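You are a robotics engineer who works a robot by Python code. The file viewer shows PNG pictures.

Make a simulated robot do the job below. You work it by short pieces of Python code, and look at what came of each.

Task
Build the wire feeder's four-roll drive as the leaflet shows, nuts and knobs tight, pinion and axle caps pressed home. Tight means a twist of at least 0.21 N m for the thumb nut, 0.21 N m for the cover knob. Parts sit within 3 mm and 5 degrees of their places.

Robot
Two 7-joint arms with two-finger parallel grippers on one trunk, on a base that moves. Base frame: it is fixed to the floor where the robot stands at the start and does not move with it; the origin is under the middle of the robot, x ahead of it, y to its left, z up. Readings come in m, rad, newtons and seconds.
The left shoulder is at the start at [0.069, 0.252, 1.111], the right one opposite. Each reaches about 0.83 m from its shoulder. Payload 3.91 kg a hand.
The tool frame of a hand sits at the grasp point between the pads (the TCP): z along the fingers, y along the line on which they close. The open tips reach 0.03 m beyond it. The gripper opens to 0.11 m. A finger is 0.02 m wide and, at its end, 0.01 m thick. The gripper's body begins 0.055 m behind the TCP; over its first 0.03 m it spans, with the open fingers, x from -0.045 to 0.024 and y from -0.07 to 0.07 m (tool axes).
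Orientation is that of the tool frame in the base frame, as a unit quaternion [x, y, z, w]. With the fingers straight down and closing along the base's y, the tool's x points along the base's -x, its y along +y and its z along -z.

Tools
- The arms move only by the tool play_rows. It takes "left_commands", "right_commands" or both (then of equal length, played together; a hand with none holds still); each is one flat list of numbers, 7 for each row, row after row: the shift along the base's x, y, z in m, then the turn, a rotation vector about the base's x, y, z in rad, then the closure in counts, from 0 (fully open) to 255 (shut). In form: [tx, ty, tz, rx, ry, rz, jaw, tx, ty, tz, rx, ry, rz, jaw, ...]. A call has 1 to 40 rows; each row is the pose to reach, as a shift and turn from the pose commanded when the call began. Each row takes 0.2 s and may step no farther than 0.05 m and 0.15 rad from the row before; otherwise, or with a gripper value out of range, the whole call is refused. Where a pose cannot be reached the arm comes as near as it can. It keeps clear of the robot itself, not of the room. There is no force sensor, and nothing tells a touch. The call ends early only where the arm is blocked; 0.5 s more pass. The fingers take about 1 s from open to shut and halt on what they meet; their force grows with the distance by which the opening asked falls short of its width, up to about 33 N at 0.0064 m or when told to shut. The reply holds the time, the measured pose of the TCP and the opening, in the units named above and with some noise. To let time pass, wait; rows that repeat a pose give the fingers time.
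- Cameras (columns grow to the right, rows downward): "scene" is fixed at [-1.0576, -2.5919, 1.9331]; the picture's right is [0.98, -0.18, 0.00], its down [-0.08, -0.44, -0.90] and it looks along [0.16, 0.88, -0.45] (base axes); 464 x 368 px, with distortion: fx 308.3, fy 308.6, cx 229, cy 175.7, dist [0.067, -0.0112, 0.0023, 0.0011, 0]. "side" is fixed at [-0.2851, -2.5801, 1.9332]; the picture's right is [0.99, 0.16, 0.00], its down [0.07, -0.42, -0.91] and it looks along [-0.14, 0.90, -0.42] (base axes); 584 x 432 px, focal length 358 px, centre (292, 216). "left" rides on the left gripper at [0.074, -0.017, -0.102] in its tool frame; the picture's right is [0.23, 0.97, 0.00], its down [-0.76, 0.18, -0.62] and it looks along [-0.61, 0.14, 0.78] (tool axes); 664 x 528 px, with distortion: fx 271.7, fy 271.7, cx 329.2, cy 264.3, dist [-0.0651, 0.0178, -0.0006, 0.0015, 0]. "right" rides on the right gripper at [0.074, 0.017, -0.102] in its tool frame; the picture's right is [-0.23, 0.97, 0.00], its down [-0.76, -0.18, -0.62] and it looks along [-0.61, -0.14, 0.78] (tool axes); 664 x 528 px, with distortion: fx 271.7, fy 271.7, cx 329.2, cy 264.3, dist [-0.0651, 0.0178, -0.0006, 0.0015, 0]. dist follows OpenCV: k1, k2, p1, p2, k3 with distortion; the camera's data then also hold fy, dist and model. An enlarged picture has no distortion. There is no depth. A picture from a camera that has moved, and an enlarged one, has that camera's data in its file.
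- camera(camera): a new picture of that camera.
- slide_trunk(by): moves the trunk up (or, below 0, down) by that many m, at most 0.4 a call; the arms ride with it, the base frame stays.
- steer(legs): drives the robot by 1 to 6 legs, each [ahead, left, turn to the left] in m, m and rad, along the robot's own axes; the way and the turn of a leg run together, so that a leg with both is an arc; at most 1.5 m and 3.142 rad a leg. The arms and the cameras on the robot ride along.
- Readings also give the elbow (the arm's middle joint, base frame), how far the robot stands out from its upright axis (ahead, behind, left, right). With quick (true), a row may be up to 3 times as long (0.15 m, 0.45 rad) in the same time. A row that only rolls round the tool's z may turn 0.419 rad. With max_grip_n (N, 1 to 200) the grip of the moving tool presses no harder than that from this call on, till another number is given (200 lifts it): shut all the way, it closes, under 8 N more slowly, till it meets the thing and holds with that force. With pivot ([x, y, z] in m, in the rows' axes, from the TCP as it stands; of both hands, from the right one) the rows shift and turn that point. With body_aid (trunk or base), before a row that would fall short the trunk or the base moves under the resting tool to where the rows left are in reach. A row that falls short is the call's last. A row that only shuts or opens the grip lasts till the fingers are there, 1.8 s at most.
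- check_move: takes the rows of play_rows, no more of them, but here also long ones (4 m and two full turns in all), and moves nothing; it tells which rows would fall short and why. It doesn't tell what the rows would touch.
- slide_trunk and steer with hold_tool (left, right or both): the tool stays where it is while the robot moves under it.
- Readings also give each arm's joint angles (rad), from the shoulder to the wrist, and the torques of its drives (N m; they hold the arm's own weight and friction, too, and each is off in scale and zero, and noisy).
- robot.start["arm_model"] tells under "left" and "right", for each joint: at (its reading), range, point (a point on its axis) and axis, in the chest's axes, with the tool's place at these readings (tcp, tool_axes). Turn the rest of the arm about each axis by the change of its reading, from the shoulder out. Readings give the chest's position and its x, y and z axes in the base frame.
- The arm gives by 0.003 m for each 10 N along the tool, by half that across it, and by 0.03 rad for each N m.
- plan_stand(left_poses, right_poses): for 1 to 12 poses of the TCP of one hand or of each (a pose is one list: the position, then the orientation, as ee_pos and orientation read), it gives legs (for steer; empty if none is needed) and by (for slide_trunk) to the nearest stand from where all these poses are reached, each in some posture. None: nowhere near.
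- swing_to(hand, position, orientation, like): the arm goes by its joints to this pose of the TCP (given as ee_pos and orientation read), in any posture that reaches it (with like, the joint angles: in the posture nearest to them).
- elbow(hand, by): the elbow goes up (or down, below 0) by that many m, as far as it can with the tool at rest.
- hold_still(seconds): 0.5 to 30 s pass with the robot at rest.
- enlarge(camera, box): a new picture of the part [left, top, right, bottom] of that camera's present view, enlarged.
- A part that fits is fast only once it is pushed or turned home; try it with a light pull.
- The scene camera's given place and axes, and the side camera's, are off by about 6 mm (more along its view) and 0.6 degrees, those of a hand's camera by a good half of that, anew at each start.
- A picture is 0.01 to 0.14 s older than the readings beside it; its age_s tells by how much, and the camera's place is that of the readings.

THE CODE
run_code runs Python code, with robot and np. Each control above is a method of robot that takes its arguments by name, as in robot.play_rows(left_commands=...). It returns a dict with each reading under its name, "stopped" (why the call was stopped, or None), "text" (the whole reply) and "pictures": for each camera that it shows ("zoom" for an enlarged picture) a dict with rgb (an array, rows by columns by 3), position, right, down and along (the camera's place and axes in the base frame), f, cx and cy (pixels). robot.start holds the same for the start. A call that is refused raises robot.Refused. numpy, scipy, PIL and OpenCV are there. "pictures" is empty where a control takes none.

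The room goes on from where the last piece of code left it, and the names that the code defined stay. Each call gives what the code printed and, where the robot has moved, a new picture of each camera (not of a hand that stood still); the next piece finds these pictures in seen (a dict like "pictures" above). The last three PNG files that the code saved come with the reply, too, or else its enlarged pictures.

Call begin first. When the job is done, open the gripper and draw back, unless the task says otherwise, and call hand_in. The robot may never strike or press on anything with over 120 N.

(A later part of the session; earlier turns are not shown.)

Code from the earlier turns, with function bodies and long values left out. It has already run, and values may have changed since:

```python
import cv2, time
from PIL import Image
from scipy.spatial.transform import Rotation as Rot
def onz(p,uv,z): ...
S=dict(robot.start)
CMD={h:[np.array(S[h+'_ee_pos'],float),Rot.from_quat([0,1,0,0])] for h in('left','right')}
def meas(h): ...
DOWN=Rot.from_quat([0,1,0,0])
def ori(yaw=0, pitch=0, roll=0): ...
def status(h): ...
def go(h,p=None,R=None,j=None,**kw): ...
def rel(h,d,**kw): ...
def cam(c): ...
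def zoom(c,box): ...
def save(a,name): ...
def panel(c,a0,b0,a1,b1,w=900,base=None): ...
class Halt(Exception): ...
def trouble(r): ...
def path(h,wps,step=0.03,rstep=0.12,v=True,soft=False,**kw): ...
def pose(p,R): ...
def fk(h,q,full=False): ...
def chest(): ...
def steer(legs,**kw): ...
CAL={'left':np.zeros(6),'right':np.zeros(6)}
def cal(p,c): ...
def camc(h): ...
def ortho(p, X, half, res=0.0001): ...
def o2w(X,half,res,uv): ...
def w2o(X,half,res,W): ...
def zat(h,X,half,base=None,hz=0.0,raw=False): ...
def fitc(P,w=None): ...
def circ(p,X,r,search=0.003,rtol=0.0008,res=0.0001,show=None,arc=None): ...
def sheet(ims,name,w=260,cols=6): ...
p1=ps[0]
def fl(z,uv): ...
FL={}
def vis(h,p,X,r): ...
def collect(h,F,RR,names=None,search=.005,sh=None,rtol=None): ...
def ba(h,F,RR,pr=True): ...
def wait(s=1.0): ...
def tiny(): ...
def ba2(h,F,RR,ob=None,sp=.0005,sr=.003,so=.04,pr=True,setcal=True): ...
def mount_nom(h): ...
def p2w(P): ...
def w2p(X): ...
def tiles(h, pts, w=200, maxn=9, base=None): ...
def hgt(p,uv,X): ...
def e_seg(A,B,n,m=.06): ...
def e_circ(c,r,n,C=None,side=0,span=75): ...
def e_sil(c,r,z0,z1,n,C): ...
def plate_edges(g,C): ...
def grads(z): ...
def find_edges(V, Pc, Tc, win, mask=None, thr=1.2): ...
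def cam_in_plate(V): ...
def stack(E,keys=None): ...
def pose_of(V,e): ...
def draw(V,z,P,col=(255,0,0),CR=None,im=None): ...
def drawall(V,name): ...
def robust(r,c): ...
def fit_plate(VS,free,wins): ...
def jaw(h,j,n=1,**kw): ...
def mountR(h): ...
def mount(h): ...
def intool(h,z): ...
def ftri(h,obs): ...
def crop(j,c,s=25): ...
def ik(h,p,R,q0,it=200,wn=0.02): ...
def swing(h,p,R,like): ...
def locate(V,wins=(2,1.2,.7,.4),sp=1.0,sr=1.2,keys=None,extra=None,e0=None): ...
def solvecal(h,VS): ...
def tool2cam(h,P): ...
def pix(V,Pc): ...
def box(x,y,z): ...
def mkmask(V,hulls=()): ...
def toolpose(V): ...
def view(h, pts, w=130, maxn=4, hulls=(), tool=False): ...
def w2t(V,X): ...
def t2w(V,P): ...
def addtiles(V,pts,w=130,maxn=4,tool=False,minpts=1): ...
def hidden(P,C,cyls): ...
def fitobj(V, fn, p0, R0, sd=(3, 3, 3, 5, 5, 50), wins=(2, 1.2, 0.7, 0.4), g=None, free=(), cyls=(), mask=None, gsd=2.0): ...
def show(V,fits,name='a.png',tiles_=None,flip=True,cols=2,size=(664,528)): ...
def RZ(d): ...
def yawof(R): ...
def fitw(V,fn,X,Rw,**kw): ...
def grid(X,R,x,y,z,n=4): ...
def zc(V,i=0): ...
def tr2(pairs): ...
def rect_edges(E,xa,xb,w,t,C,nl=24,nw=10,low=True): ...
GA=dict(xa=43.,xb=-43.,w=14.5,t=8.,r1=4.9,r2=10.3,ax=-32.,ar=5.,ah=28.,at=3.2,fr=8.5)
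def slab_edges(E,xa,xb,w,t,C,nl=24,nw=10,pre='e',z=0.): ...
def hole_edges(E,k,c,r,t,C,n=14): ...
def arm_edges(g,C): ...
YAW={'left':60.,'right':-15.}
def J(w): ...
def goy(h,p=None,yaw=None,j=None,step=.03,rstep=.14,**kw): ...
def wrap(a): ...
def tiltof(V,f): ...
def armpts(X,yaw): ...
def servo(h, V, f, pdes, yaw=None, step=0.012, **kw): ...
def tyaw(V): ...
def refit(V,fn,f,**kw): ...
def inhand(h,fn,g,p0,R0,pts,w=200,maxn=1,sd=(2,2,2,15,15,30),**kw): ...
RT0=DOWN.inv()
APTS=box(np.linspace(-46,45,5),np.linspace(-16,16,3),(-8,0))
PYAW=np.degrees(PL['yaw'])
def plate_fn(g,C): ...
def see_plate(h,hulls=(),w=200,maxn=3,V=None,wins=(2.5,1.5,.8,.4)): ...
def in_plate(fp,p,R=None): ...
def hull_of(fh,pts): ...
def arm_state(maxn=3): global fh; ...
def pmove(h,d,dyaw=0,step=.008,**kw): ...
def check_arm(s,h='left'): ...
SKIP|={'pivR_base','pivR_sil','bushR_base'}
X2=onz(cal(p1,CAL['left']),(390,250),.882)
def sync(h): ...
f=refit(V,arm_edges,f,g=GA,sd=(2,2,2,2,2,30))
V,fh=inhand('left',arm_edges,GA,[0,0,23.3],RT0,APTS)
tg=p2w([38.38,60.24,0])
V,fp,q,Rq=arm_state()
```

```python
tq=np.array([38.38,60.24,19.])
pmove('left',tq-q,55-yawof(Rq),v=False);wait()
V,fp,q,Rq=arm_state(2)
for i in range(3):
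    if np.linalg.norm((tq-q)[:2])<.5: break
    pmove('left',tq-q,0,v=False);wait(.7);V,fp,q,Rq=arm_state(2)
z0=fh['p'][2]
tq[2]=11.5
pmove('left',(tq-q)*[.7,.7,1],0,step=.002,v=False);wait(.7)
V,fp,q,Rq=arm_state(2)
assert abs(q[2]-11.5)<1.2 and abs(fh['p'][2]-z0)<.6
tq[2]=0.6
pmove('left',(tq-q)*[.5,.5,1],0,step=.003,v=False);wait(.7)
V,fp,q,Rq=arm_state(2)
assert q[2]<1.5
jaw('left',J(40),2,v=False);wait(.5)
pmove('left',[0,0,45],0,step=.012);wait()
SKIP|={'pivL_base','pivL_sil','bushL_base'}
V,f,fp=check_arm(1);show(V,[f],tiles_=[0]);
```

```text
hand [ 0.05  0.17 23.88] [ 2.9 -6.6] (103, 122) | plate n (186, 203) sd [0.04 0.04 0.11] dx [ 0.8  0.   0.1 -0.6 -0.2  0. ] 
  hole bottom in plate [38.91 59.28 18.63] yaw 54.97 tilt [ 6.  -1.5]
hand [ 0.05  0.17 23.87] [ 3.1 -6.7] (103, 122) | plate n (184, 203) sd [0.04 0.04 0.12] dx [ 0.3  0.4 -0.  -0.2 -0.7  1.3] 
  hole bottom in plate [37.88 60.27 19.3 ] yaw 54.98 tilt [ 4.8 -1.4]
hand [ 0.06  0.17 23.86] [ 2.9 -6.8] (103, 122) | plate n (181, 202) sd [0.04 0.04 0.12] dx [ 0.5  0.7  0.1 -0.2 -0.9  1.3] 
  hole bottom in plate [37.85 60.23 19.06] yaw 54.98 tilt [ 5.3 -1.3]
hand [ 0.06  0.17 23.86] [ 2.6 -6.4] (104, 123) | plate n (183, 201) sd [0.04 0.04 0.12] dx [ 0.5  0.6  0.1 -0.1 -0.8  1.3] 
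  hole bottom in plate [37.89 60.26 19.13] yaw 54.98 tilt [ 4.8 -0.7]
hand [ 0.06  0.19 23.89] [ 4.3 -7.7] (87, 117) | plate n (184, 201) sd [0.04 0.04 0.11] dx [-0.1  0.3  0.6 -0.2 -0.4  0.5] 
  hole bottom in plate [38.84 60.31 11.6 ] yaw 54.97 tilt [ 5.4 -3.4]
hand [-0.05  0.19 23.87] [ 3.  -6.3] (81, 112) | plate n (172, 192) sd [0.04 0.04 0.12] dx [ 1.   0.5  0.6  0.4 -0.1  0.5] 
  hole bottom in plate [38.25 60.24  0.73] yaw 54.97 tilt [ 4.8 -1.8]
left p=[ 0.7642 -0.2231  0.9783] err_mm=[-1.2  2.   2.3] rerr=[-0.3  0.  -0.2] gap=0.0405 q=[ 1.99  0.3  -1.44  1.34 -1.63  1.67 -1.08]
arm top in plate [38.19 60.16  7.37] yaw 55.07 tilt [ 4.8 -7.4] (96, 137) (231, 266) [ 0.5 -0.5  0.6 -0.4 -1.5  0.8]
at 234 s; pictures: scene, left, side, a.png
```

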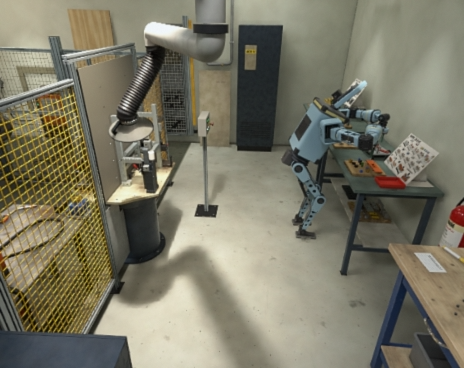

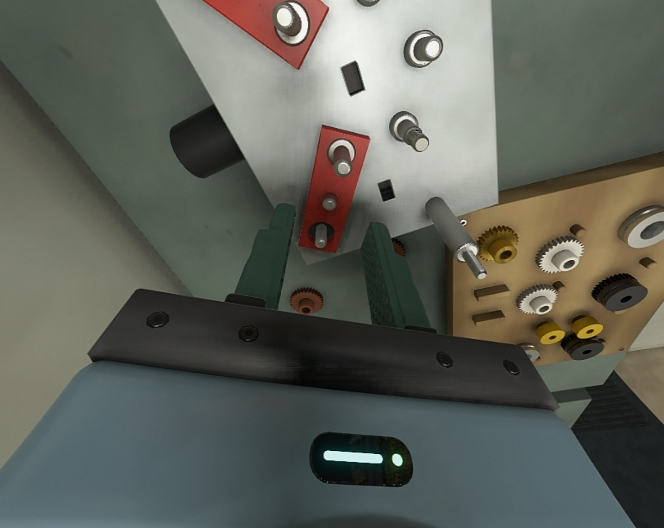

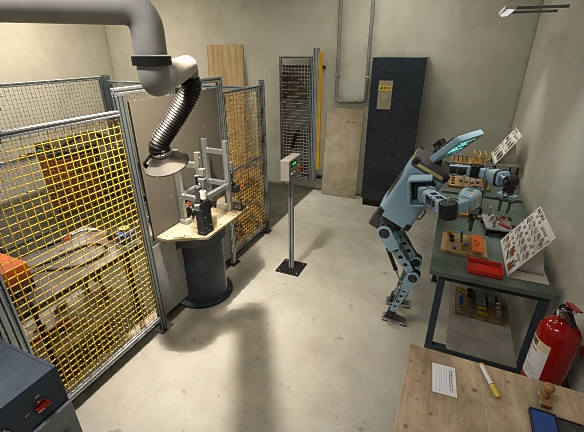

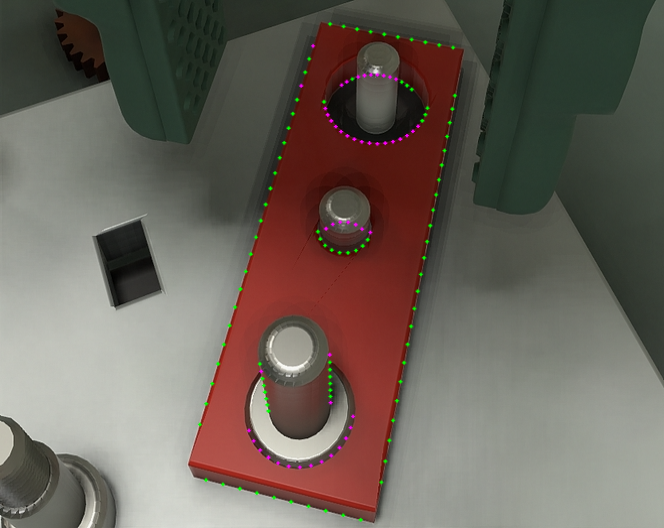

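```python
goy('left',[CMD['left'][0][0],CMD['left'][0][1],1.04],46)
goy('left',[0.64,-0.06,1.04],70,0)
go('left',[0.60,0.0,0.95],ori(80,35));wait()
VL1=view('left',np.array([FL[n]+[a,b,c] for n in('yel1','yel2','roll1') for a in(-.02,.02) for b in (-.02,.02) for c in(0,-.02)]),w=200,maxn=1)
addtiles(VL1,np.array([FL[n]+[a,b,c] for n in('ring2','yel2') for a in(-.02,.02) for b in (-.02,.02) for c in(0,-.02)]),150,1)
show(VL1,[]);
```

```text
left p=[ 0.7639 -0.2234  1.0404] err_mm=[-1.5  1.7  0.4] rerr=[-0.3  0.1 -0.1] gap=0.0405 q=[ 2.08  0.28 -1.4   1.31 -1.57  1.77 -1.09]
left p=[ 0.637  -0.058   1.0416] err_mm=[-3.   2.   1.6] rerr=[-0.4 -0.3 -0.2] gap=0.1099 q=[ 2.04  0.87 -1.32  2.14 -1.42  1.78 -0.41]
left p=[0.5994 0.0018 0.95  ] err_mm=[-0.6  1.8  0. ] rerr=[-0.3 -0.4 -0.2] gap=0.1099 q=[ 2.17  0.72 -1.86  2.29 -1.6   1.96  0.04]
at 239 s; pictures: scene, left, side, a.png
```

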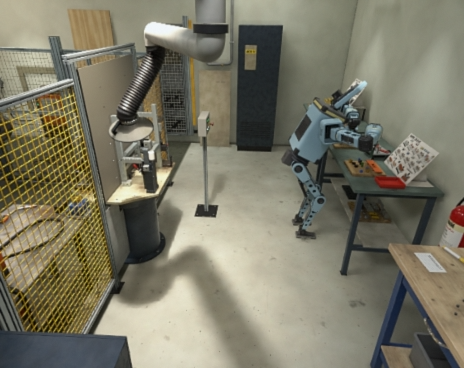

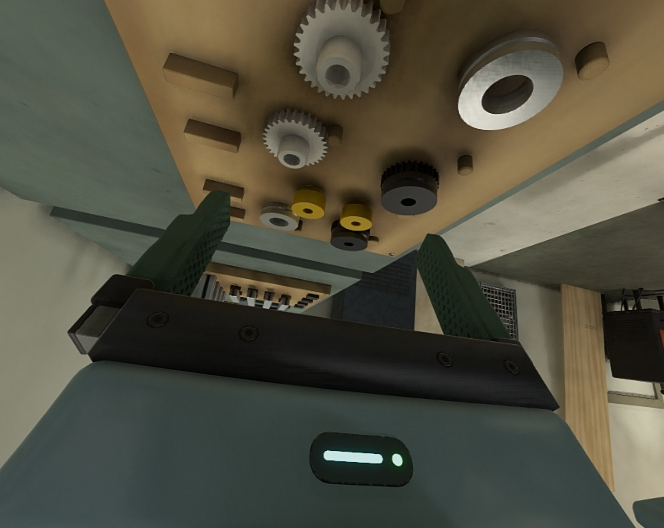

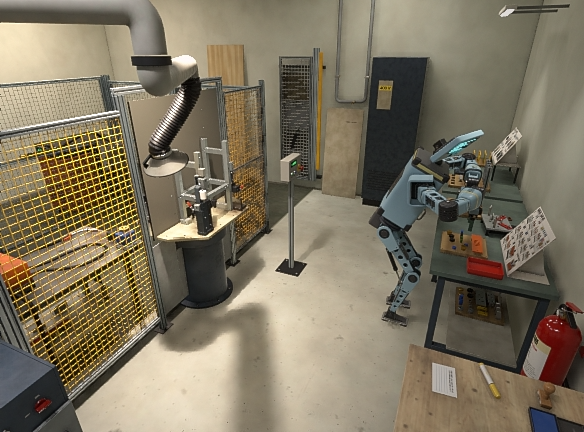

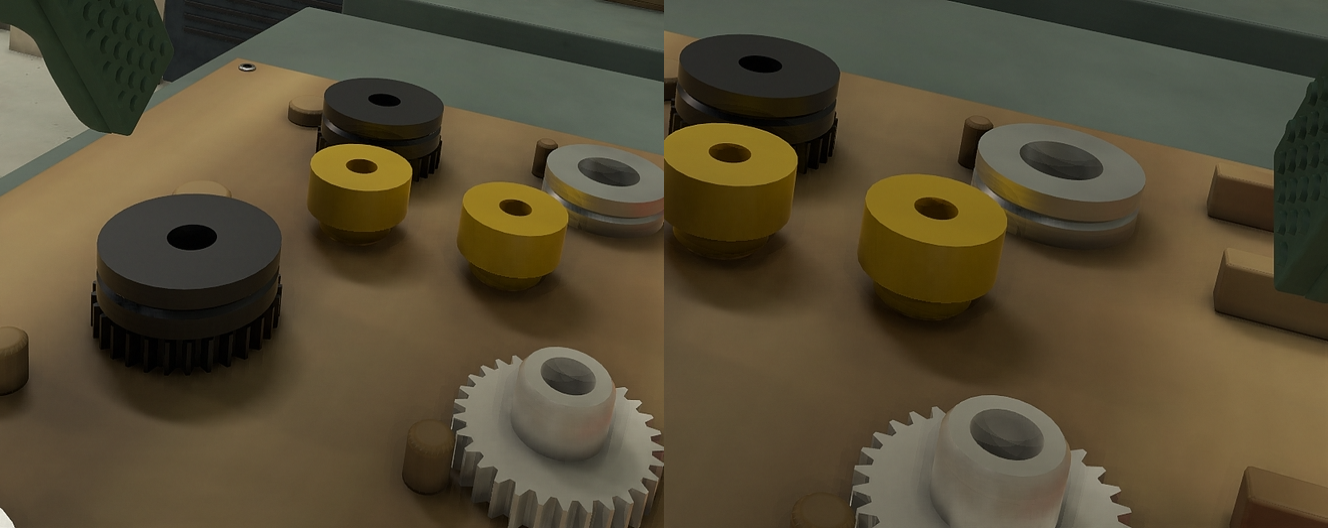

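```python
def round_edges(g,C):
    E={}
    if g.get('ro'): E['top']=e_circ([0,0,-g.get('zt',0)],g['ro'],48)
    if g.get('ri'): E['hole']=e_circ([0,0,0],g['ri'],24)
    if g.get('hb'):
        r=g.get('rb',g.get('ro'))
        if np.hypot(C[0],C[1])>r+3:
            E['sil']=e_sil([0,0],r,-g.get('hs',1.5),-g['hb']+1,4,C)
            if not g.get('nobot'): E['bot']=e_circ([0,0,-g['hb']],r,20,C,1,65)
        else: E['sil']=e_circ([0,0,0],r,8);E['bot']=e_circ([0,0,0],r,20)
    if g.get('r3'): E['b3']=e_circ([0,0,-g['h3']],g['r3'],12,C,1,45)
    return E
I3=Rot.identity()
GY=dict(ro=14.,ri=4.3,hb=12.,r3=9.,h3=20.)
fs=[]
for n in('yel1','yel2'):
    f=fitw(VL1,round_edges,FL[n],I3,g=GY,free=['ri','hb','h3'],sd=(1,1,1,1,1,.1),wins=(2,1.2,.7,.4));fs.append(f);print(n,f['X'],FL[n],f['n'],{k:round(float(v),2) for k,v in f['g'].items()})
GRo=dict(ro=19.7,ri=5.3,hb=4.5,r3=21.,h3=20.)
f=fitw(VL1,round_edges,FL['roll1'],I3,g=GRo,free=['ro','ri','hb'],sd=(1,1,1,1,1,.1));fs.append(f);print(f['X'],FL['roll1'],f['n'],{k:round(float(v),2) for k,v in f['g'].items()})
GRi=dict(ro=19.7,ri=9.8,hb=12)
f=fitw(VL1,round_edges,FL['ring2'],I3,g=GRi,free=['ro','ri','hb'],sd=(1,1,1,1,1,.1));fs.append(f);print(f['X'],FL['ring2'],f['n'],{k:round(float(v),2) for k,v in f['g'].items()})
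show(VL1,fs);
go('left',[0.61,0.03,1.0],ori(70,0));YAW['left']=70.
```

```text
yel1 [0.5837 0.0947 0.8817] [0.5836 0.0944 0.8812] (106, 110) {'ro': 14.0, 'ri': 4.32, 'hb': 12.05, 'r3': 9.0, 'h3': 19.32}
yel2 [0.6257 0.0823 0.8816] [0.6257 0.082  0.8812] (104, 112) {'ro': 14.0, 'ri': 4.34, 'hb': 12.08, 'r3': 9.0, 'h3': 19.15}
[0.5502 0.0492 0.8817] [0.5503 0.0483 0.8816] (105, 110) {'ro': 19.81, 'ri': 5.34, 'hb': 4.82, 'r3': 21.0, 'h3': 20.0}
[0.6597 0.1281 0.8742] [0.6597 0.1278 0.8737] (84, 90) {'ro': 19.74, 'ri': 9.86, 'hb': 12.15}
left p=[0.6104 0.0326 1.0009] err_mm=[0.4 2.6 0.9] rerr=[-0.3 -0.1  0. ] gap=0.1099 q=[ 2.24  1.22 -1.64  2.34 -1.43  1.61 -0.57]
at 241 s; pictures: scene, left, side, a.png
```

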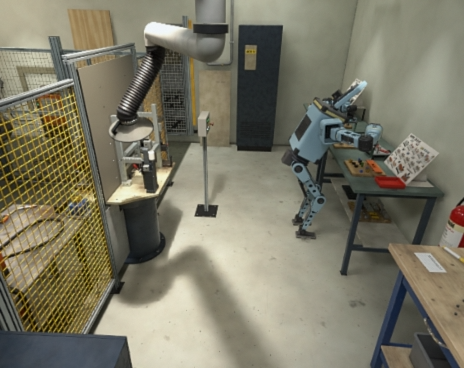

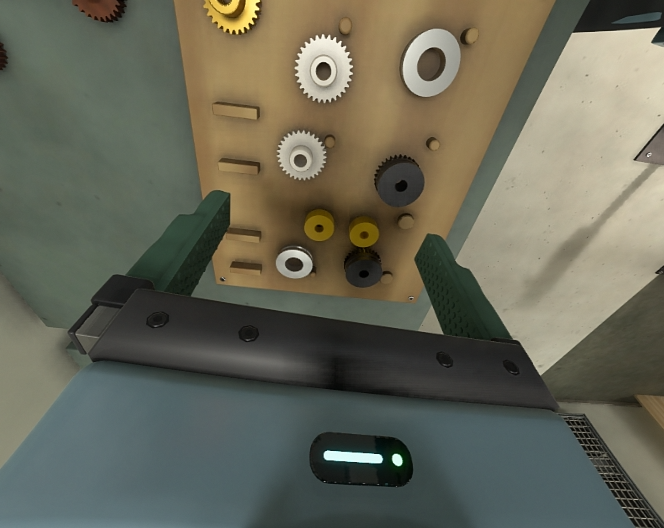

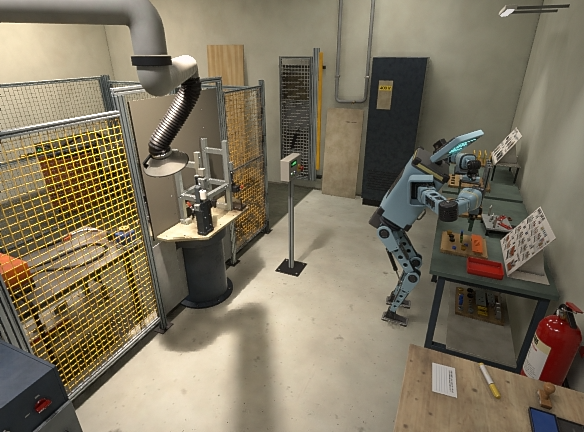

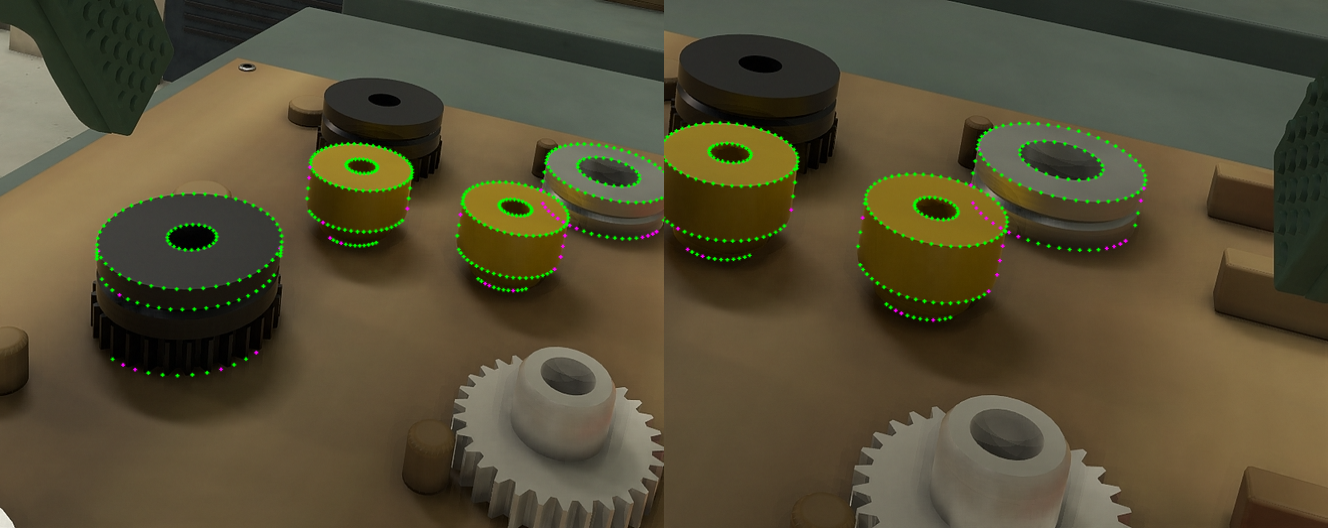

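```python
GY=dict(ro=14.,ri=4.33,hb=12.05)
pk=cal(seen['left'],CAL['left'])
TOB={}
for i,(uv,r,z) in enumerate([((346,25),4.5,.873),((469,36),4.5,.873),((433,144),4.5,.873),((330,141),4.5,.873),((406,221),8,.869),((387,277),8,.869)]):
    X=onz(pk,uv,z);TOB['peg%d'%i]=(X[0]*1000,X[1]*1000,r,z*1000)
X=onz(cal(p1,CAL['left']),(446,191),.873);TOB['peg6']=(X[0]*1000,X[1]*1000,4.5,873)
for n,r,z in[('ring1',20,874),('ring2',20,874),('roll1',21.5,882),('roll2',21.5,882),('yel1',14,882),('yel2',14,882),('gear1',21.5,870),('gear2',21.5,870)]: TOB[n]=(FL[n][0]*1000,FL[n][1]*1000,r,z)
for n in('gear1','gear2'): TOB[n+'h']=(FL[n][0]*1000,FL[n][1]*1000,10,882)
print({k:np.round(v) for k,v in TOB.items() if 'peg' in k})
def clearance(c,yaw,gap,tipz,obs,skip=(),who=False):
    R=RZ(-yaw).as_matrix()[:2,:2];best=(99,'')
    for k,(x,y,r,top) in obs.items():
        if any(k.startswith(s) for s in skip) or top<tipz-1.5: continue
        d=R@(np.array([x,y])-c[:2]);th=10.5 if top<tipz+22 else (14.5 if top<tipz+45 else 21)
        dx=max(abs(d[0])-10.5,0);dy=max(gap/2-abs(d[1]),abs(d[1])-gap/2-th,0);best=min(best,(round(float(np.hypot(dx,dy)-r),1),k))
    return best if who else best[0]
def table(c,gap,tipz,obs,skip=(),ys=range(-90,90,15)): print({y:clearance(np.array(c,float),y,gap,tipz,obs,skip) for y in ys})
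POB={'postL':(-30,96,7,80),'postR':(-30,-96,7,80),'drvL':(-20,34,4.5,45),'drvR':(-20,-34,4.5,45),'pin':(-37,0,5,25),'pivL':(38.4,60.2,4.5,16.3),'pivR':(38.4,-60.2,4.5,16.3),'axL':(20,34,5,37),'axR':(20,-34,5,37),'bushL':(54.4,83.2,4,22),'bushR':(54.4,-83.2,4,22)}
for n in('yel1','yel2'): table(FL[n]*1000,38,871,TOB,[n])
table([54.4,-83.2],36,9.5,POB,['bushR']);table([54.4,83.2],36,9.5,POB,['bushL'])

def rpts(g,H=None):
    r=max(g.get('ro',0),g.get('rb',0),g.get('rmax',0))+1.5;a=np.linspace(0,6.28,9)[:-1]
    return np.array([(r*np.cos(t),r*np.sin(t),z) for t in a for z in(0,-(H or g.get('hb',5)))])
def see_round(h,X,g,fn=round_edges,sd=(2,2,1.5,2,2,.1),wins=(3,2,1,.6,.4),R=I3,w=None):
    V=view(h,np.zeros((0,3)),tool=True,maxn=0);P=np.array(X)+rpts(g)*1.15/1000
    uv=pix(V,tool2cam(h,w2t(V,P)));w=w or int(np.clip(max(np.ptp(uv[:,0]),np.ptp(uv[:,1])*1.26)+24,112,260))
    addtiles(V,P,w,1);return V,fitw(V,fn,X,R,g=g,sd=sd,wins=wins)
def pick_round(h,X,g,ztool,open_w,yaw,hover=30,grip=200,lift=.035,fn=round_edges,close=True,xoff=0.):
    goy(h,np.array(X)+[0,0,(ztool+hover)/1000],yaw,J(open_w),step=.02,v=False);wait(.8);sync(h)
    V,f=see_round(h,X,g,fn);print('hover',f['X'],f['p'].round(2),f['n']);assert f['n'][0]>.55*f['n'][1] and f['n'][0]>30
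    servo(h,V,f,[xoff,0,ztool+5],v=False);wait(.7)
    V,f=see_round(h,f['X'],g,fn);print('near',f['X'],f['p'].round(2),f['n']);assert f['n'][0]>.55*f['n'][1] and f['n'][0]>30
    servo(h,V,f,[xoff,0,ztool],step=.005,v=False)
    if not close: return V,f
    jaw(h,255,max_grip_n=grip,v=False);wait(.5);g1=S[h+'_finger_gap']
    rel(h,[0,0,lift],step=.012,v=False);wait(.7)
    V,fh=held_round(h,g,[xoff,0,ztool],fn,first=True);print('gap',g1,S[h+'_finger_gap'],'held',fh['p'].round(2),fh['tilt'],fh['n']);return V,fh
def held_round(h,g,p0,fn=round_edges,first=False,R0=None):
    V=view(h,np.zeros((0,3)),tool=True,maxn=0);P=RT0.apply(rpts(g))+p0;uv=pix(V,tool2cam(h,P));w=int(np.clip(max(np.ptp(uv[:,0]),np.ptp(uv[:,1])*1.26)+30,112,260));addtiles(V,P,w,1,tool=True)
    f=fitobj(V,fn,p0,R0 or RT0,g=g,sd=(2,1,2,12,12,g.get('ysd',.1)),wins=(2,1.2,.7,.4) if first else (1.5,.8,.4));f['tilt']=(f['R'].apply([0,0,1])[:2]*1000).round(1);return V,f
HELD={}
def state(h,maxn=2,pr=True):
    H=HELD[h];V,fh=held_round(h,H['g'],H['f']['p'],H.get('fn',round_edges),R0=H.get('R0'));H['f']=fh
    V,fp=see_plate(h,[hull_of(fh,rpts(H['g'],H['H']))],V=V,maxn=maxn)
    q,Rq=in_plate(fp,fh['R'].apply([0,0,-H['H']])+fh['p'],fh['R']);H.update(V=V,fp=fp,q=q,Rq=Rq)
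    if pr: print('hand',fh['p'].round(2),fh['tilt'],fh['n'],'| plate',fp['n'],fp['sd'][:3].round(2),fp['x'][:3].round(1),'| bottom',q.round(2),'tilt',(Rq.apply([0,0,1])[:2]*1000).round(0))
    assert fp['n'][0]>40 and fp['n'][0]>.55*fp['n'][1],'plate fit poor'
    return q
def carry(h,uv,z,yaw,via=None,zt=1.045):
    H=HELD[h];off=(H['f']['p'][2]+H['H'])/1000;zt=max(zt,.992+off)
    p=CMD[h][0];goy(h,[p[0],p[1],zt],None,v=False)
    if via is not None: goy(h,[via[0],via[1],zt],(YAW[h]+yaw)/2,v=False)
    t=p2w([uv[0],uv[1],z]);goy(h,[t[0],t[1],zt],yaw,v=False);wait(.5);sync(h);goy(h,t+[0,0,off],yaw,step=.02,v=False);wait(.8)
def align(h,uv,z,tol=.45,tries=4):
    q=HELD[h]['q'];t=np.array([uv[0],uv[1],z],float)
    if q[2]-z>11: pmove(h,t+[0,0,6]-q,v=False);wait(.7);q=state(h)
    for i in range(tries):
        if q[2]-z<3: pmove(h,[0,0,5],v=False);q=q+[0,0,5]
        pmove(h,t-q,step=.003,v=False);wait(.7);q=state(h)
        if np.linalg.norm((t-q)[:2])<tol: return True
    return False
def lower(h,uv,z,k=.6,step=.002,slip=.7,zt=1.3):
    q=HELD[h]['q'];t=np.array([uv[0],uv[1],z],float);z0=HELD[h]['f']['p'][2]
    pmove(h,(t-q)*[k,k,1],step=step,v=False);wait(.6);q=state(h)
    return abs(q[2]-z)<zt and abs(HELD[h]['f']['p'][2]-z0)<slip
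def release(h,w,up=40):
    jaw(h,J(w),2,v=False);wait(.5);pmove(h,[0,0,up],step=.012,v=False);wait(.8)
def check_round(h,uv,ztop,g,fn=round_edges,wins=(2,1.2,.7,.4),maxn=2):
    V=view(h,np.zeros((0,3)),tool=True,maxn=0);P=p2w(rpts(g)*1.1+[uv[0],uv[1],ztop]);u=pix(V,tool2cam(h,w2t(V,P)));addtiles(V,P,int(np.clip(max(np.ptp(u[:,0]),np.ptp(u[:,1])*1.26)+30,112,260)),1)
    V,fp=see_plate(h,V=V,maxn=maxn)
    f=fitobj(V,fn,fp['R'].apply([uv[0],uv[1],ztop])+fp['p'],fp['R'],g=g,sd=(.5,.5,3,10,10,g.get('ysd',.1)),wins=wins)
    q,Rq=in_plate(fp,f['p'],f['R']);f['q']=q;f['Rq']=Rq;print('top in plate',q.round(2),'tilt',(Rq.apply([0,0,1])[:2]*1000).round(0),f['n'],'plate',fp['n'],fp['x'].round(1));return V,f,fp
```

```text
{'peg0': array([588., -63.,   4., 873.]), 'peg1': array([508., -49.,   4., 873.]), 'peg2': array([525.,  19.,   4., 873.]), 'peg3': array([607.,   8.,   4., 873.]), 'peg4': array([542.,  91.,   8., 869.]), 'peg5': array([560., 161.,   8., 869.]), 'peg6': array([641., 145.,   4., 873.])}
{-90: -1.3, -75: 0.7, -60: 4.4, -45: 1.8, -30: -3.3, -15: -3.3, 0: -2.3, 15: -4.0, 30: -1.9, 45: -0.2, 60: -0.9, 75: 0.3}
{-90: -1.3, -75: 0.7, -60: 5.9, -45: 7.0, -30: 7.2, -15: 5.8, 0: 8.7, 15: 12.8, 30: 5.8, 45: -0.2, 60: -0.9, 75: 0.3}
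{-90: 8.2, -75: 13.5, -60: 18.9, -45: 17.0, -30: 11.6, -15: 6.4, 0: 1.0, 15: -4.5, 30: -4.5, 45: -4.5, 60: -3.1, 75: 3.1}
{-90: 8.2, -75: 3.1, -60: -3.1, -45: -4.5, -30: -4.5, -15: -4.5, 0: 1.0, 15: 6.4, 30: 11.6, 45: 17.0, 60: 18.9, 75: 13.5}
at 241 s; pictures: none, as the robot has not moved
```

```python
SKIP|={'pivL_top','pivR_top'}
def armland(C):
    E={}
    for s in(1,-1):
        if s in ARMPOSE:
            o,a=ARMPOSE[s];R=RZ(a);Cl=R.inv().apply(C-o);e={};slab_edges(e,43,-44,15,8,Cl,14,6)
            for k,(P,T) in e.items(): E[f'arm{s}{k}']=(R.apply(P)+o,R.apply(T))
    return E
ARMPOSE={}
V,fh=pick_round('left',FL['yel2'],GY,19.5,38,15)
TOB.pop('yel2')
HELD['left']=dict(g=GY,f=fh,H=19.7)
carry('left',(54.44,-83.18),22.2+15,-35+PYAW,via=(0.70,-0.1))
q=state('left',3);H=HELD['left'];show(H['V'],[H['fp'],H['f']],size=(500,398));
```

```text
hover [0.6265 0.0824 0.8816] [-0.26 -0.99 48.91] (98, 100)
near [0.6263 0.0817 0.8827] [-0.08  0.08 25.31] (98, 100)
gap 0.0269 0.0269 held [ 0.1   0.23 18.59] [ 2.  -1.1] (74, 74)
hand [ 0.04  0.23 18.64] [ 0.4 -1.4] (74, 74) | plate (164, 177) [0.03 0.03 0.11] [-0.8  1.1  0.3] | bottom [ 53.76 -82.24  37.03] tilt [-0. -3.]
at 257 s; pictures: scene, left, side, a.png
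```

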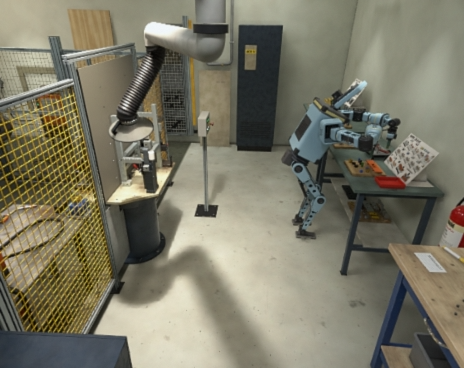

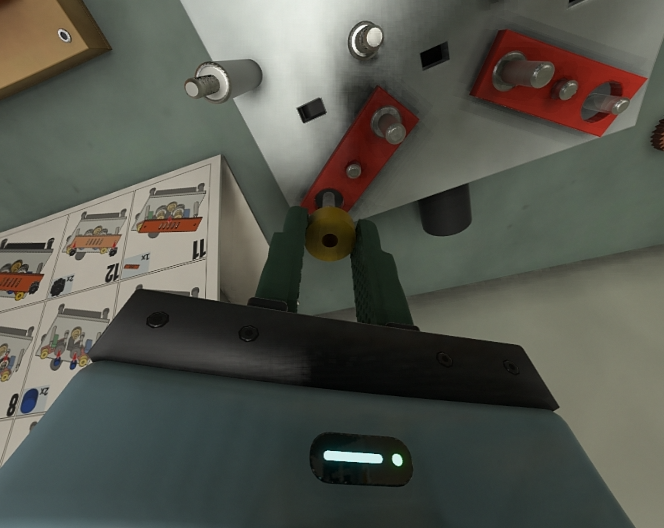

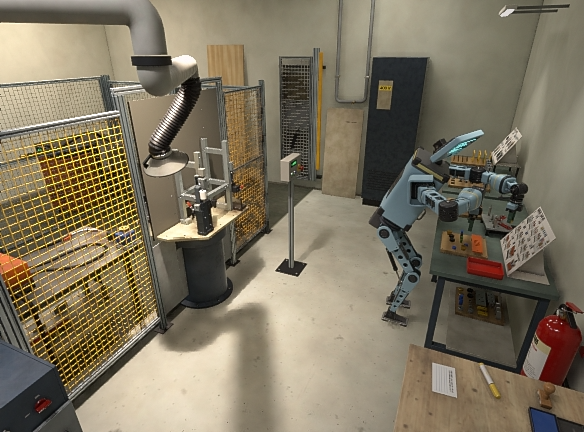

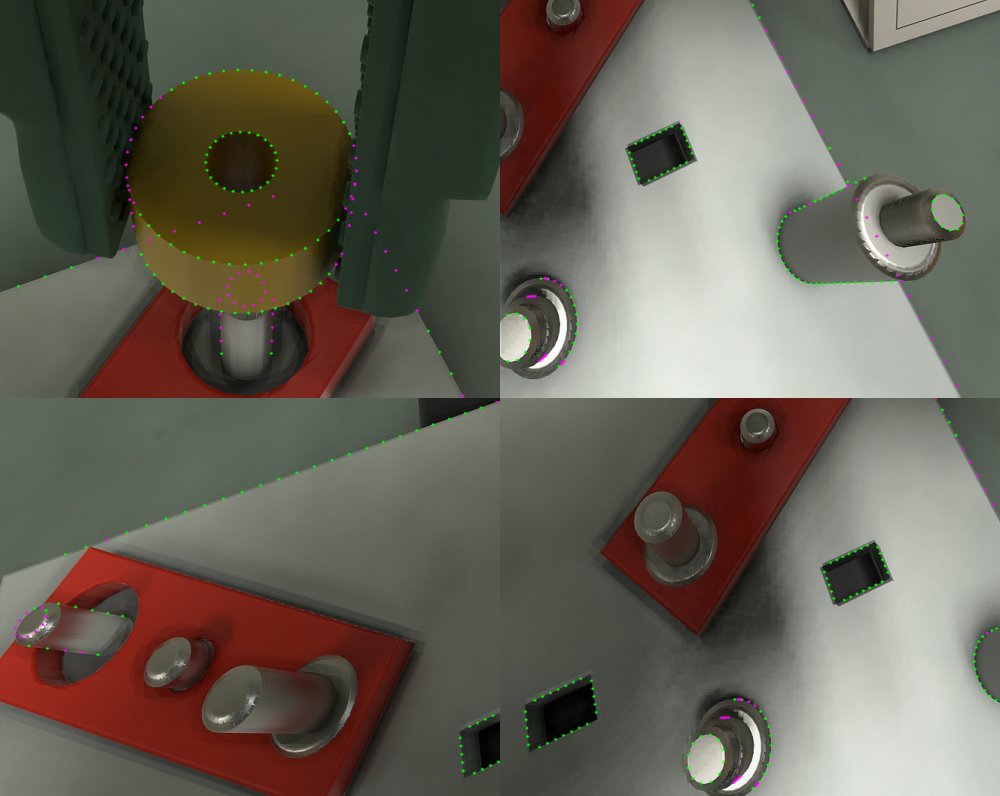

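```python
uv=(54.44,-83.18)
print(align('left',uv,24.2))
assert lower('left',uv,16)
assert lower('left',uv,5.5)
assert lower('left',uv,1.0)
release('left',36)
SKIP|={'bushR'}
V,f,fp=check_round('left',uv,20,GY);show(V,[f],tiles_=[0]);
```

```text
hand [ 0.05  0.23 18.62] [ 0.2 -1.4] (73, 74) | plate (126, 143) [0.04 0.04 0.13] [0.6 0.7 0.5] | bottom [ 54.78 -83.69  30.05] tilt [ 0. -2.]
hand [ 0.05  0.23 18.62] [ 0.  -1.7] (69, 73) | plate (120, 133) [0.04 0.04 0.12] [-0.7  1.   1. ] | bottom [ 53.8  -82.66  24.2 ] tilt [ 0. -3.]
hand [ 0.04  0.22 18.63] [-0.3 -2.4] (71, 74) | plate (126, 132) [0.04 0.04 0.13] [-0.5  1.4  0.5] | bottom [ 54.75 -82.63  24.46] tilt [-1. -3.]
hand [ 0.04  0.22 18.63] [-0.3 -2.4] (71, 74) | plate (125, 131) [0.04 0.04 0.13] [-0.6  1.2  1.1] | bottom [ 54.67 -83.72  24.48] tilt [-0. -3.]
hand [ 0.04  0.22 18.64] [ 0.  -2.3] (71, 74) | plate (125, 131) [0.04 0.04 0.13] [-0.7  1.5  1.3] | bottom [ 54.57 -83.75  24.22] tilt [-0. -3.]
False
hand [ 0.07  0.24 18.58] [-0.1 -0.6] (72, 73) | plate (131, 133) [0.04 0.04 0.13] [-0.9  0.4  0.6] | bottom [ 54.43 -82.92  15.54] tilt [ 2. -1.]
hand [ 0.06  0.24 18.6 ] [ 1.  -0.2] (73, 73) | plate (119, 123) [0.05 0.04 0.13] [-0.8  1.3  0.8] | bottom [ 54.74 -82.94   5.65] tilt [0. 0.]
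hand [-0.03  0.24 18.73] [ 1.7 -1. ] (73, 73) | plate (108, 110) [0.05 0.04 0.15] [-0.3  1.   0.1] | bottom [ 54.81 -82.97   0.7 ] tilt [-1. -2.]
top in plate [ 54.7  -82.91  19.18] tilt [-1.  0.] (94, 100) plate (167, 180) [-0.5  1.2  0.3 -0.3  0.4  0.8]
at 274 s; pictures: scene, left, side, a.png
```

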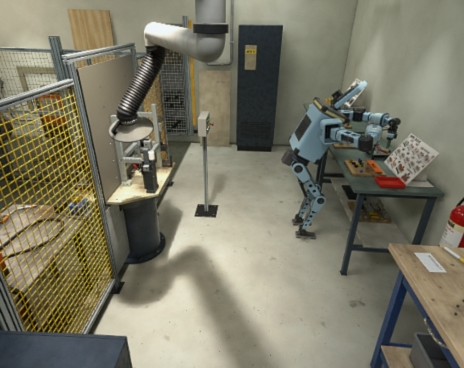

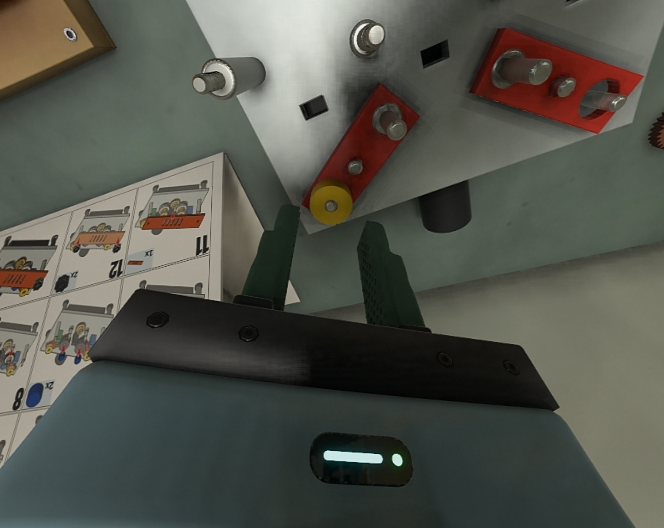

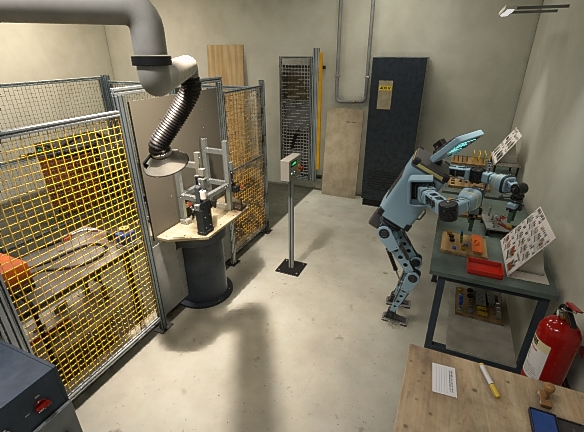

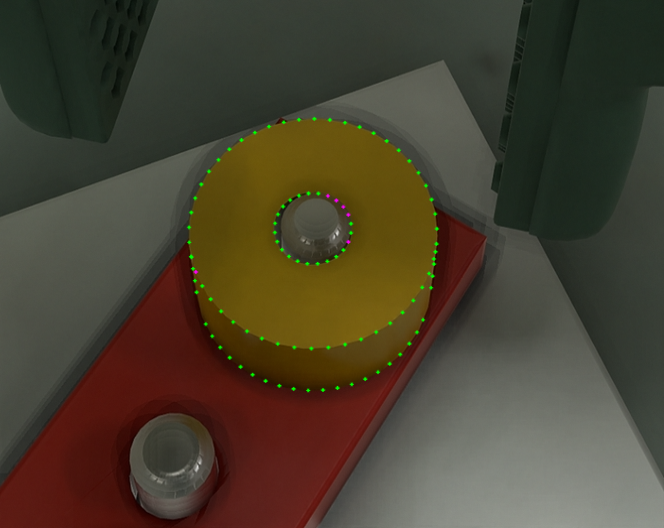

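```python
def best_yaw(c,gap,tipz,obs,skip,ys,pref=None):
    t=[(min(clearance(np.array(c,float),y,gap,tipz,obs,skip),8)-(0 if pref is None else abs(y-pref)*.01),y) for y in ys];b=max(t);print('yaw',b[1],'clear',clearance(np.array(c,float),b[1],gap,tipz,obs,skip,True));return b[1]
def to_tray(h,X,yaw,via,z=1.0):
    p=CMD[h][0];goy(h,[p[0],p[1],max(p[2],1.04)],v=False);goy(h,[via[0],via[1],1.04],(YAW[h]+yaw)/2,v=False);goy(h,[X[0],X[1],z],yaw,v=False)
y=best_yaw(FL['yel1']*1000,38,871,TOB,['yel1'],range(-60,130,5),20)
to_tray('left',FL['yel1'],y,(0.68,-0.1))
V,fh=pick_round('left',FL['yel1'],GY,20,38,y)
TOB.pop('yel1')
HELD['left']=dict(g=GY,f=fh,H=19.7);uv=(54.44,83.18)
carry('left',uv,22.2+15,40+PYAW)
q=state('left',3)
assert align('left',uv,24.2,.7)
assert lower('left',uv,16)
assert lower('left',uv,5.5)
assert lower('left',uv,0.6)
release('left',36)
SKIP|={'bushL'}
V,f,fp=check_round('left',uv,20,GY);show(V,[f],tiles_=[0]);
```

```text
yaw 55 clear (9.2, 'roll2')
hover [0.5861 0.0951 0.8818] [ 0.38 -3.79 49.31] (5, 7)
Traceback (most recent call last):
  File "code59", line 8, in <module>
    V,fh=pick_round('left',FL['yel1'],GY,20,38,y)
         ~~~~~~~~~~^^^^^^^^^^^^^^^^^^^^^^^^^^^^^^
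  File "code56", line 32, in pick_round
    V,f=see_round(h,X,g,fn);print('hover',f['X'],f['p'].round(2),f['n']);assert f['n'][0]>.55*f['n'][1] and f['n'][0]>30
                                                                                ^^^^^^^^^^^^^^^^^^^^^^^^^^^^^^^^^^^^^^^^
AssertionError
at 282 s; pictures: scene, left, side, 741_zoom.png
```

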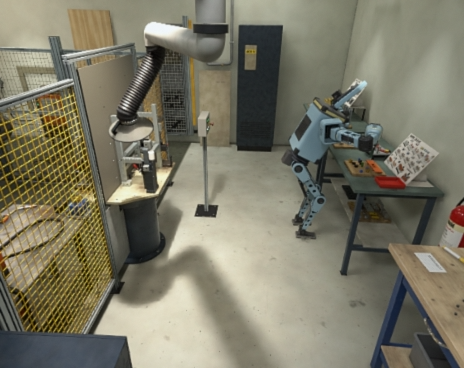

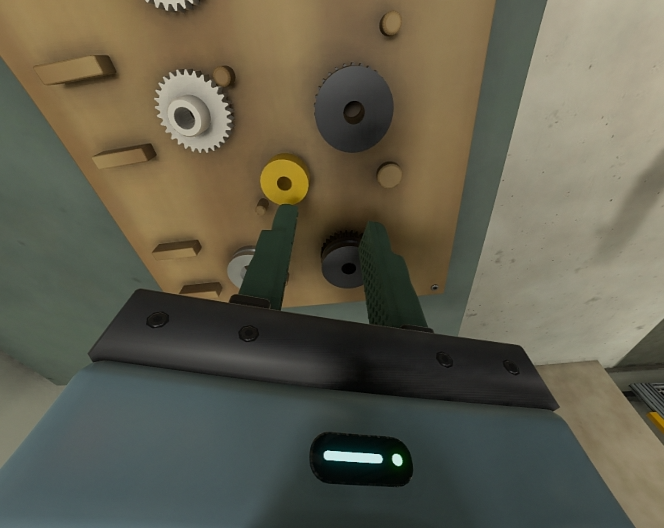

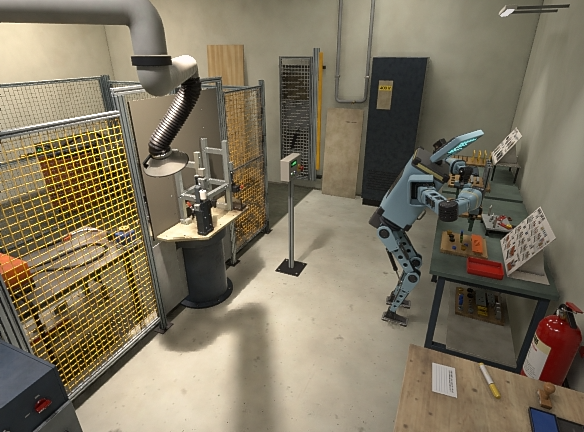

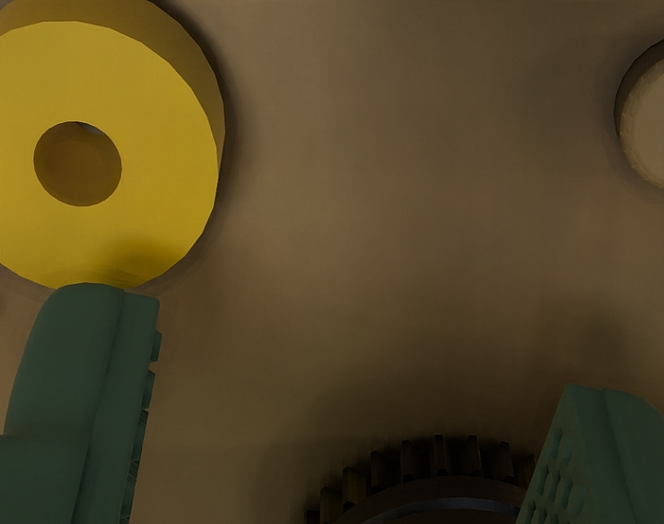

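```python
pk=camc('left');print(status('left'))
for n,uv,z in[('yel',(284,183),.882),('roll1',(354,111),.882),('roll2',(348,268),.882),('gear2',(183,117),.882),('smallpeg',(261,209),.872),('fat',(389,175),.869)]: print(n,onz(pk,uv,z),FL.get(n))
print(FL['yel1'],FL['yel2'])
import os;fl_=sorted(os.listdir('.'));print(len(fl_),fl_[-40:])
z=zoom('left',[230,130,360,235]);save(z['rgb'],'a.png')
```

```text
left p=[0.5833 0.0975 0.9314] err_mm=[-0.3  3.1  0.2] rerr=[0. 0. 0.] gap=0.0376 q=[ 1.99  1.48 -1.63  2.44 -1.64  1.52 -0.99]
yel [0.6    0.0693 0.882 ] None
roll1 [0.5503 0.0486 0.882 ] [0.5503 0.0483 0.8816]
roll2 [0.5866 0.1432 0.882 ] [0.586  0.1431 0.8816]
gear2 [0.6319 0.0179 0.882 ] [0.6318 0.0176 0.8812]
smallpeg [0.6254 0.0825 0.872 ] None
fat [0.5413 0.0927 0.869 ] None
[0.5836 0.0944 0.8812] [0.6257 0.082  0.8812]
11 ['.link', '.mark', '.new', '.shown', 'a.png', 'b.png', 'c.png', 'now.json', 'pics', 'printed.txt', 'z.png']
at 282 s; pictures: a.png
```

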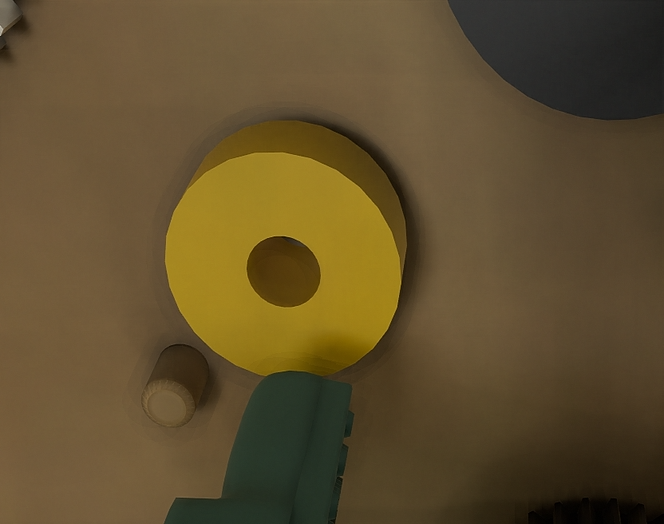

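```python
fl_=sorted(os.listdir('pics'),key=lambda s:os.path.getmtime('pics/'+s));print(len(fl_),fl_[-110:])
```

```text
1274 ['742_left.json', '260_left.png', '180_zoom.png', '028_zoom.png', '059_left.json', '654_left.json', '533_side.json', '734_side.json', '608_zoom.json', '034_scene.json', '614_zoom.json', '742_side.json', '571_side.json', '017_zoom.png', '339_left.json', '205_zoom.png', '305_left.png', '684_zoom.json', '609_zoom.json', '056_left.png', '553_side.json', '227_zoom.json', '642_left.png', '186_zoom.json', '368_zoom.json', '079_zoom.json', '170_scene.png', '091_zoom.json', '453_right.json', '191_left.json', '209_left.json', '203_zoom.json', '217_zoom.png', '002_zoom.png', '028_zoom.json', '571_right.png', '266_zoom.json', '034_side.png', '162_zoom.png', '467_right.json', '327_zoom.json', '210_zoom.png', '690_left.png', '420_left.json', '279_zoom.png', '406_zoom.png', '327_zoom.png', '454_zoom.png', '595_left.json', '496_zoom.png', '643_zoom.json', '476_zoom.json', '588_zoom.png', '533_right.json', '202_zoom.png', '474_right.png', '352_zoom.png', '213_zoom.png', '560_zoom.png', '144_zoom.png', '592_scene.png', '387_zoom.png', '645_right.json', '386_zoom.png', '146_zoom.png', '264_zoom.json', '124_zoom.png', '601_left.json', '485_zoom.json', '341_zoom.png', '716_left.json', '320_zoom.json', '644_zoom.png', '231_zoom.png', '674_side.json', '001_scene.json', '628_zoom.json', '394_zoom.png', '275_zoom.json', '724_zoom.png', '562_zoom.json', '068_zoom.json', '693_zoom.json', '060_left.png', '046_right.json', '404_zoom.json', '492_side.png', '305_right.png', '000_right.json', '545_zoom.png', '426_side.json', '501_right.json', '506_zoom.json', '000_side.png', '416_right.json', '125_zoom.json', '428_right.json', '463_zoom.png', '161_left.json', '294_zoom.png', '031_right.json',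 '723_zoom.png', '019_scene.png', '141_side.json', '149_zoom.png', '545_zoom.json', '085_scene.json', '501_left.png', '439_right.json', '123_zoom.png']
at 282 s; pictures: none, as the robot has not moved
```

```python
L=sorted(s for s in os.listdir('pics') if s.endswith('left.png') and 650<=int(s[:3])<=692);print(L)
ims=[np.array(Image.open('pics/'+s).convert('RGB'))[40:340,150:520] for s in L][:15]
for im,s in zip(ims,L): cv2.putText(im,s[:3],(5,20),0,.7,(255,255,255),2)
while len(ims)%5: ims.append(ims[0]*0)
save(np.vstack([np.hstack(ims[i:i+5]) for i in range(0,len(ims),5)]),'a.png')
```

```text
['650_left.png', '654_left.png', '661_left.png', '669_left.png', '674_left.png', '677_left.png', '683_left.png', '690_left.png']
at 282 s; pictures: a.png
```

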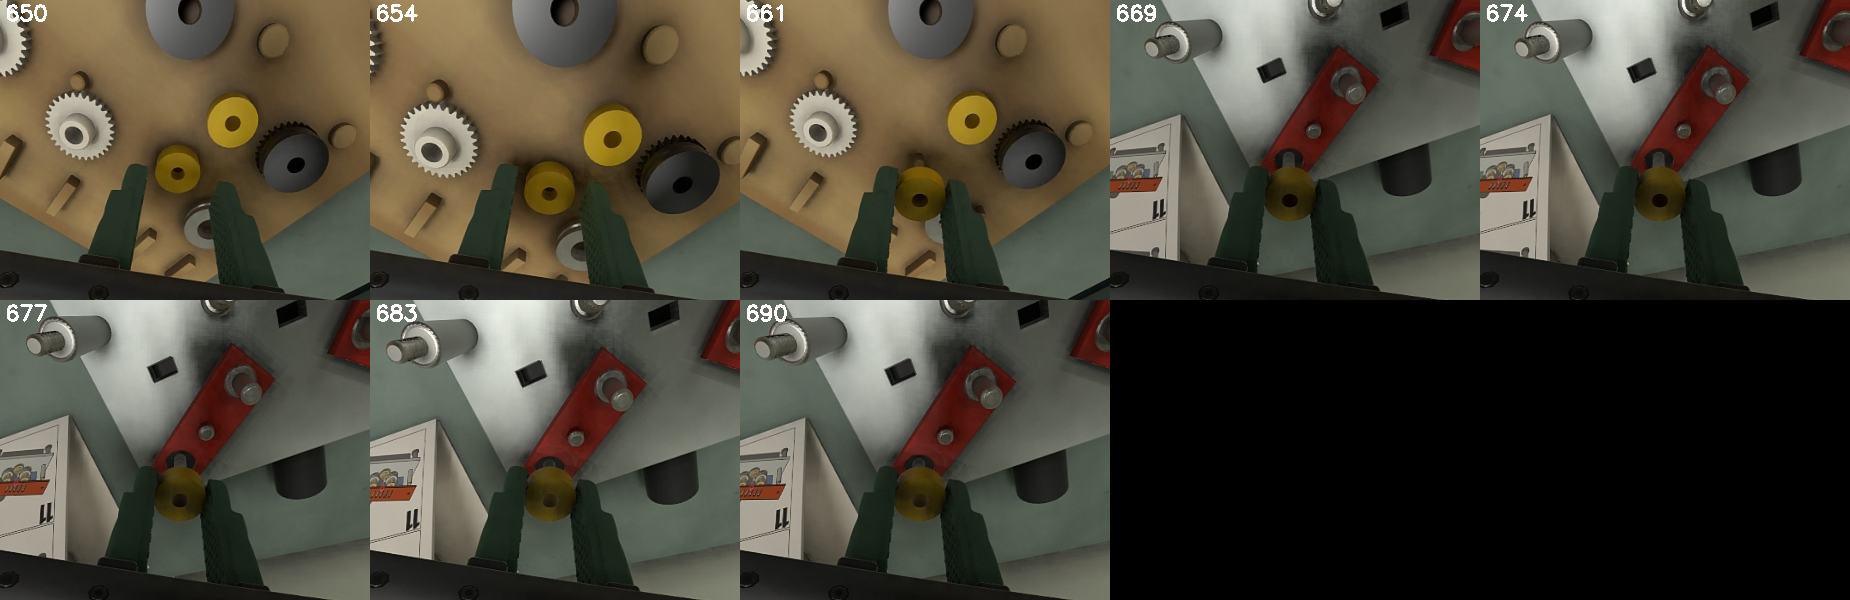

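```python
FL['yel1']=np.array([0.600,0.0693,.8817]);TOB['yel1']=(600,69.3,14,882);TOB['peg7']=(625.4,82.5,3.5,873)
y=best_yaw(FL['yel1']*1000,38,871,TOB,['yel1'],range(-60,130,5),30)
goy('left',[0.600,0.0693,.96],y,v=False)
V,fh=pick_round('left',FL['yel1'],GY,20,38,y)
TOB.pop('yel1')
HELD['left']=dict(g=GY,f=fh,H=19.7);uv=(54.44,83.18)
carry('left',uv,22.2+15,40+PYAW)
q=state('left',3)
assert align('left',uv,24.2,.7)
assert lower('left',uv,16)
assert lower('left',uv,5.5)
assert lower('left',uv,0.6)
release('left',36)
SKIP|={'bushL'}
V,f,fp=check_round('left',uv,20,GY);show(V,[f],tiles_=[0]);
```

```text
yaw 30 clear (9.7, 'gear2')
hover [0.5996 0.0682 0.8816] [-0.06 -2.76 50.37] (98, 100)
near [0.6005 0.0694 0.882 ] [ 0.03  0.62 24.52] (100, 100)
gap 0.0264 0.0264 held [ 0.61  0.21 20.5 ] [-2.6 -4.5] (72, 72)
hand [ 0.68  0.2  20.3 ] [-4.  -3.8] (73, 73) | plate (157, 172) [0.04 0.04 0.1 ] [0.4 0.  0.2] | bottom [52.06 83.82 37.72] tilt [6. 4.]
hand [ 0.71  0.19 20.26] [-3.5 -4.2] (73, 73) | plate (128, 144) [0.07 0.05 0.14] [ 0.9 -0.3  0. ] | bottom [55.26 83.55 29.95] tilt [5. 3.]
hand [ 0.74  0.19 20.21] [-3.4 -3.4] (72, 72) | plate (126, 141) [0.07 0.05 0.13] [-0.   0.   0.2] | bottom [54.64 83.53 23.92] tilt [4. 4.]
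hand [ 0.75  0.2  20.19] [-3.7 -3.1] (72, 73) | plate (132, 138) [0.07 0.05 0.13] [ 0.  -1.1  0.7] | bottom [54.64 82.97 15.79] tilt [5. 5.]
hand [ 0.74  0.2  20.22] [-3.6 -2.7] (74, 74) | plate (130, 137) [0.08 0.05 0.13] [ 0.2 -0.  -0.3] | bottom [54.27 83.13  5.97] tilt [4. 5.]
hand [ 0.69  0.21 20.29] [-2.2 -2.9] (74, 74) | plate (133, 141) [0.07 0.05 0.13] [ 0.2 -0.   0.5] | bottom [54.24 83.21  0.75] tilt [3. 4.]
top in plate [54.14 83.3  19.41] tilt [-1. -2.] (95, 100) plate (140, 155) [ 0.4  0.2 -0.2  0.1 -1.   0.7]
at 308 s; pictures: scene, left, side, a.png
```

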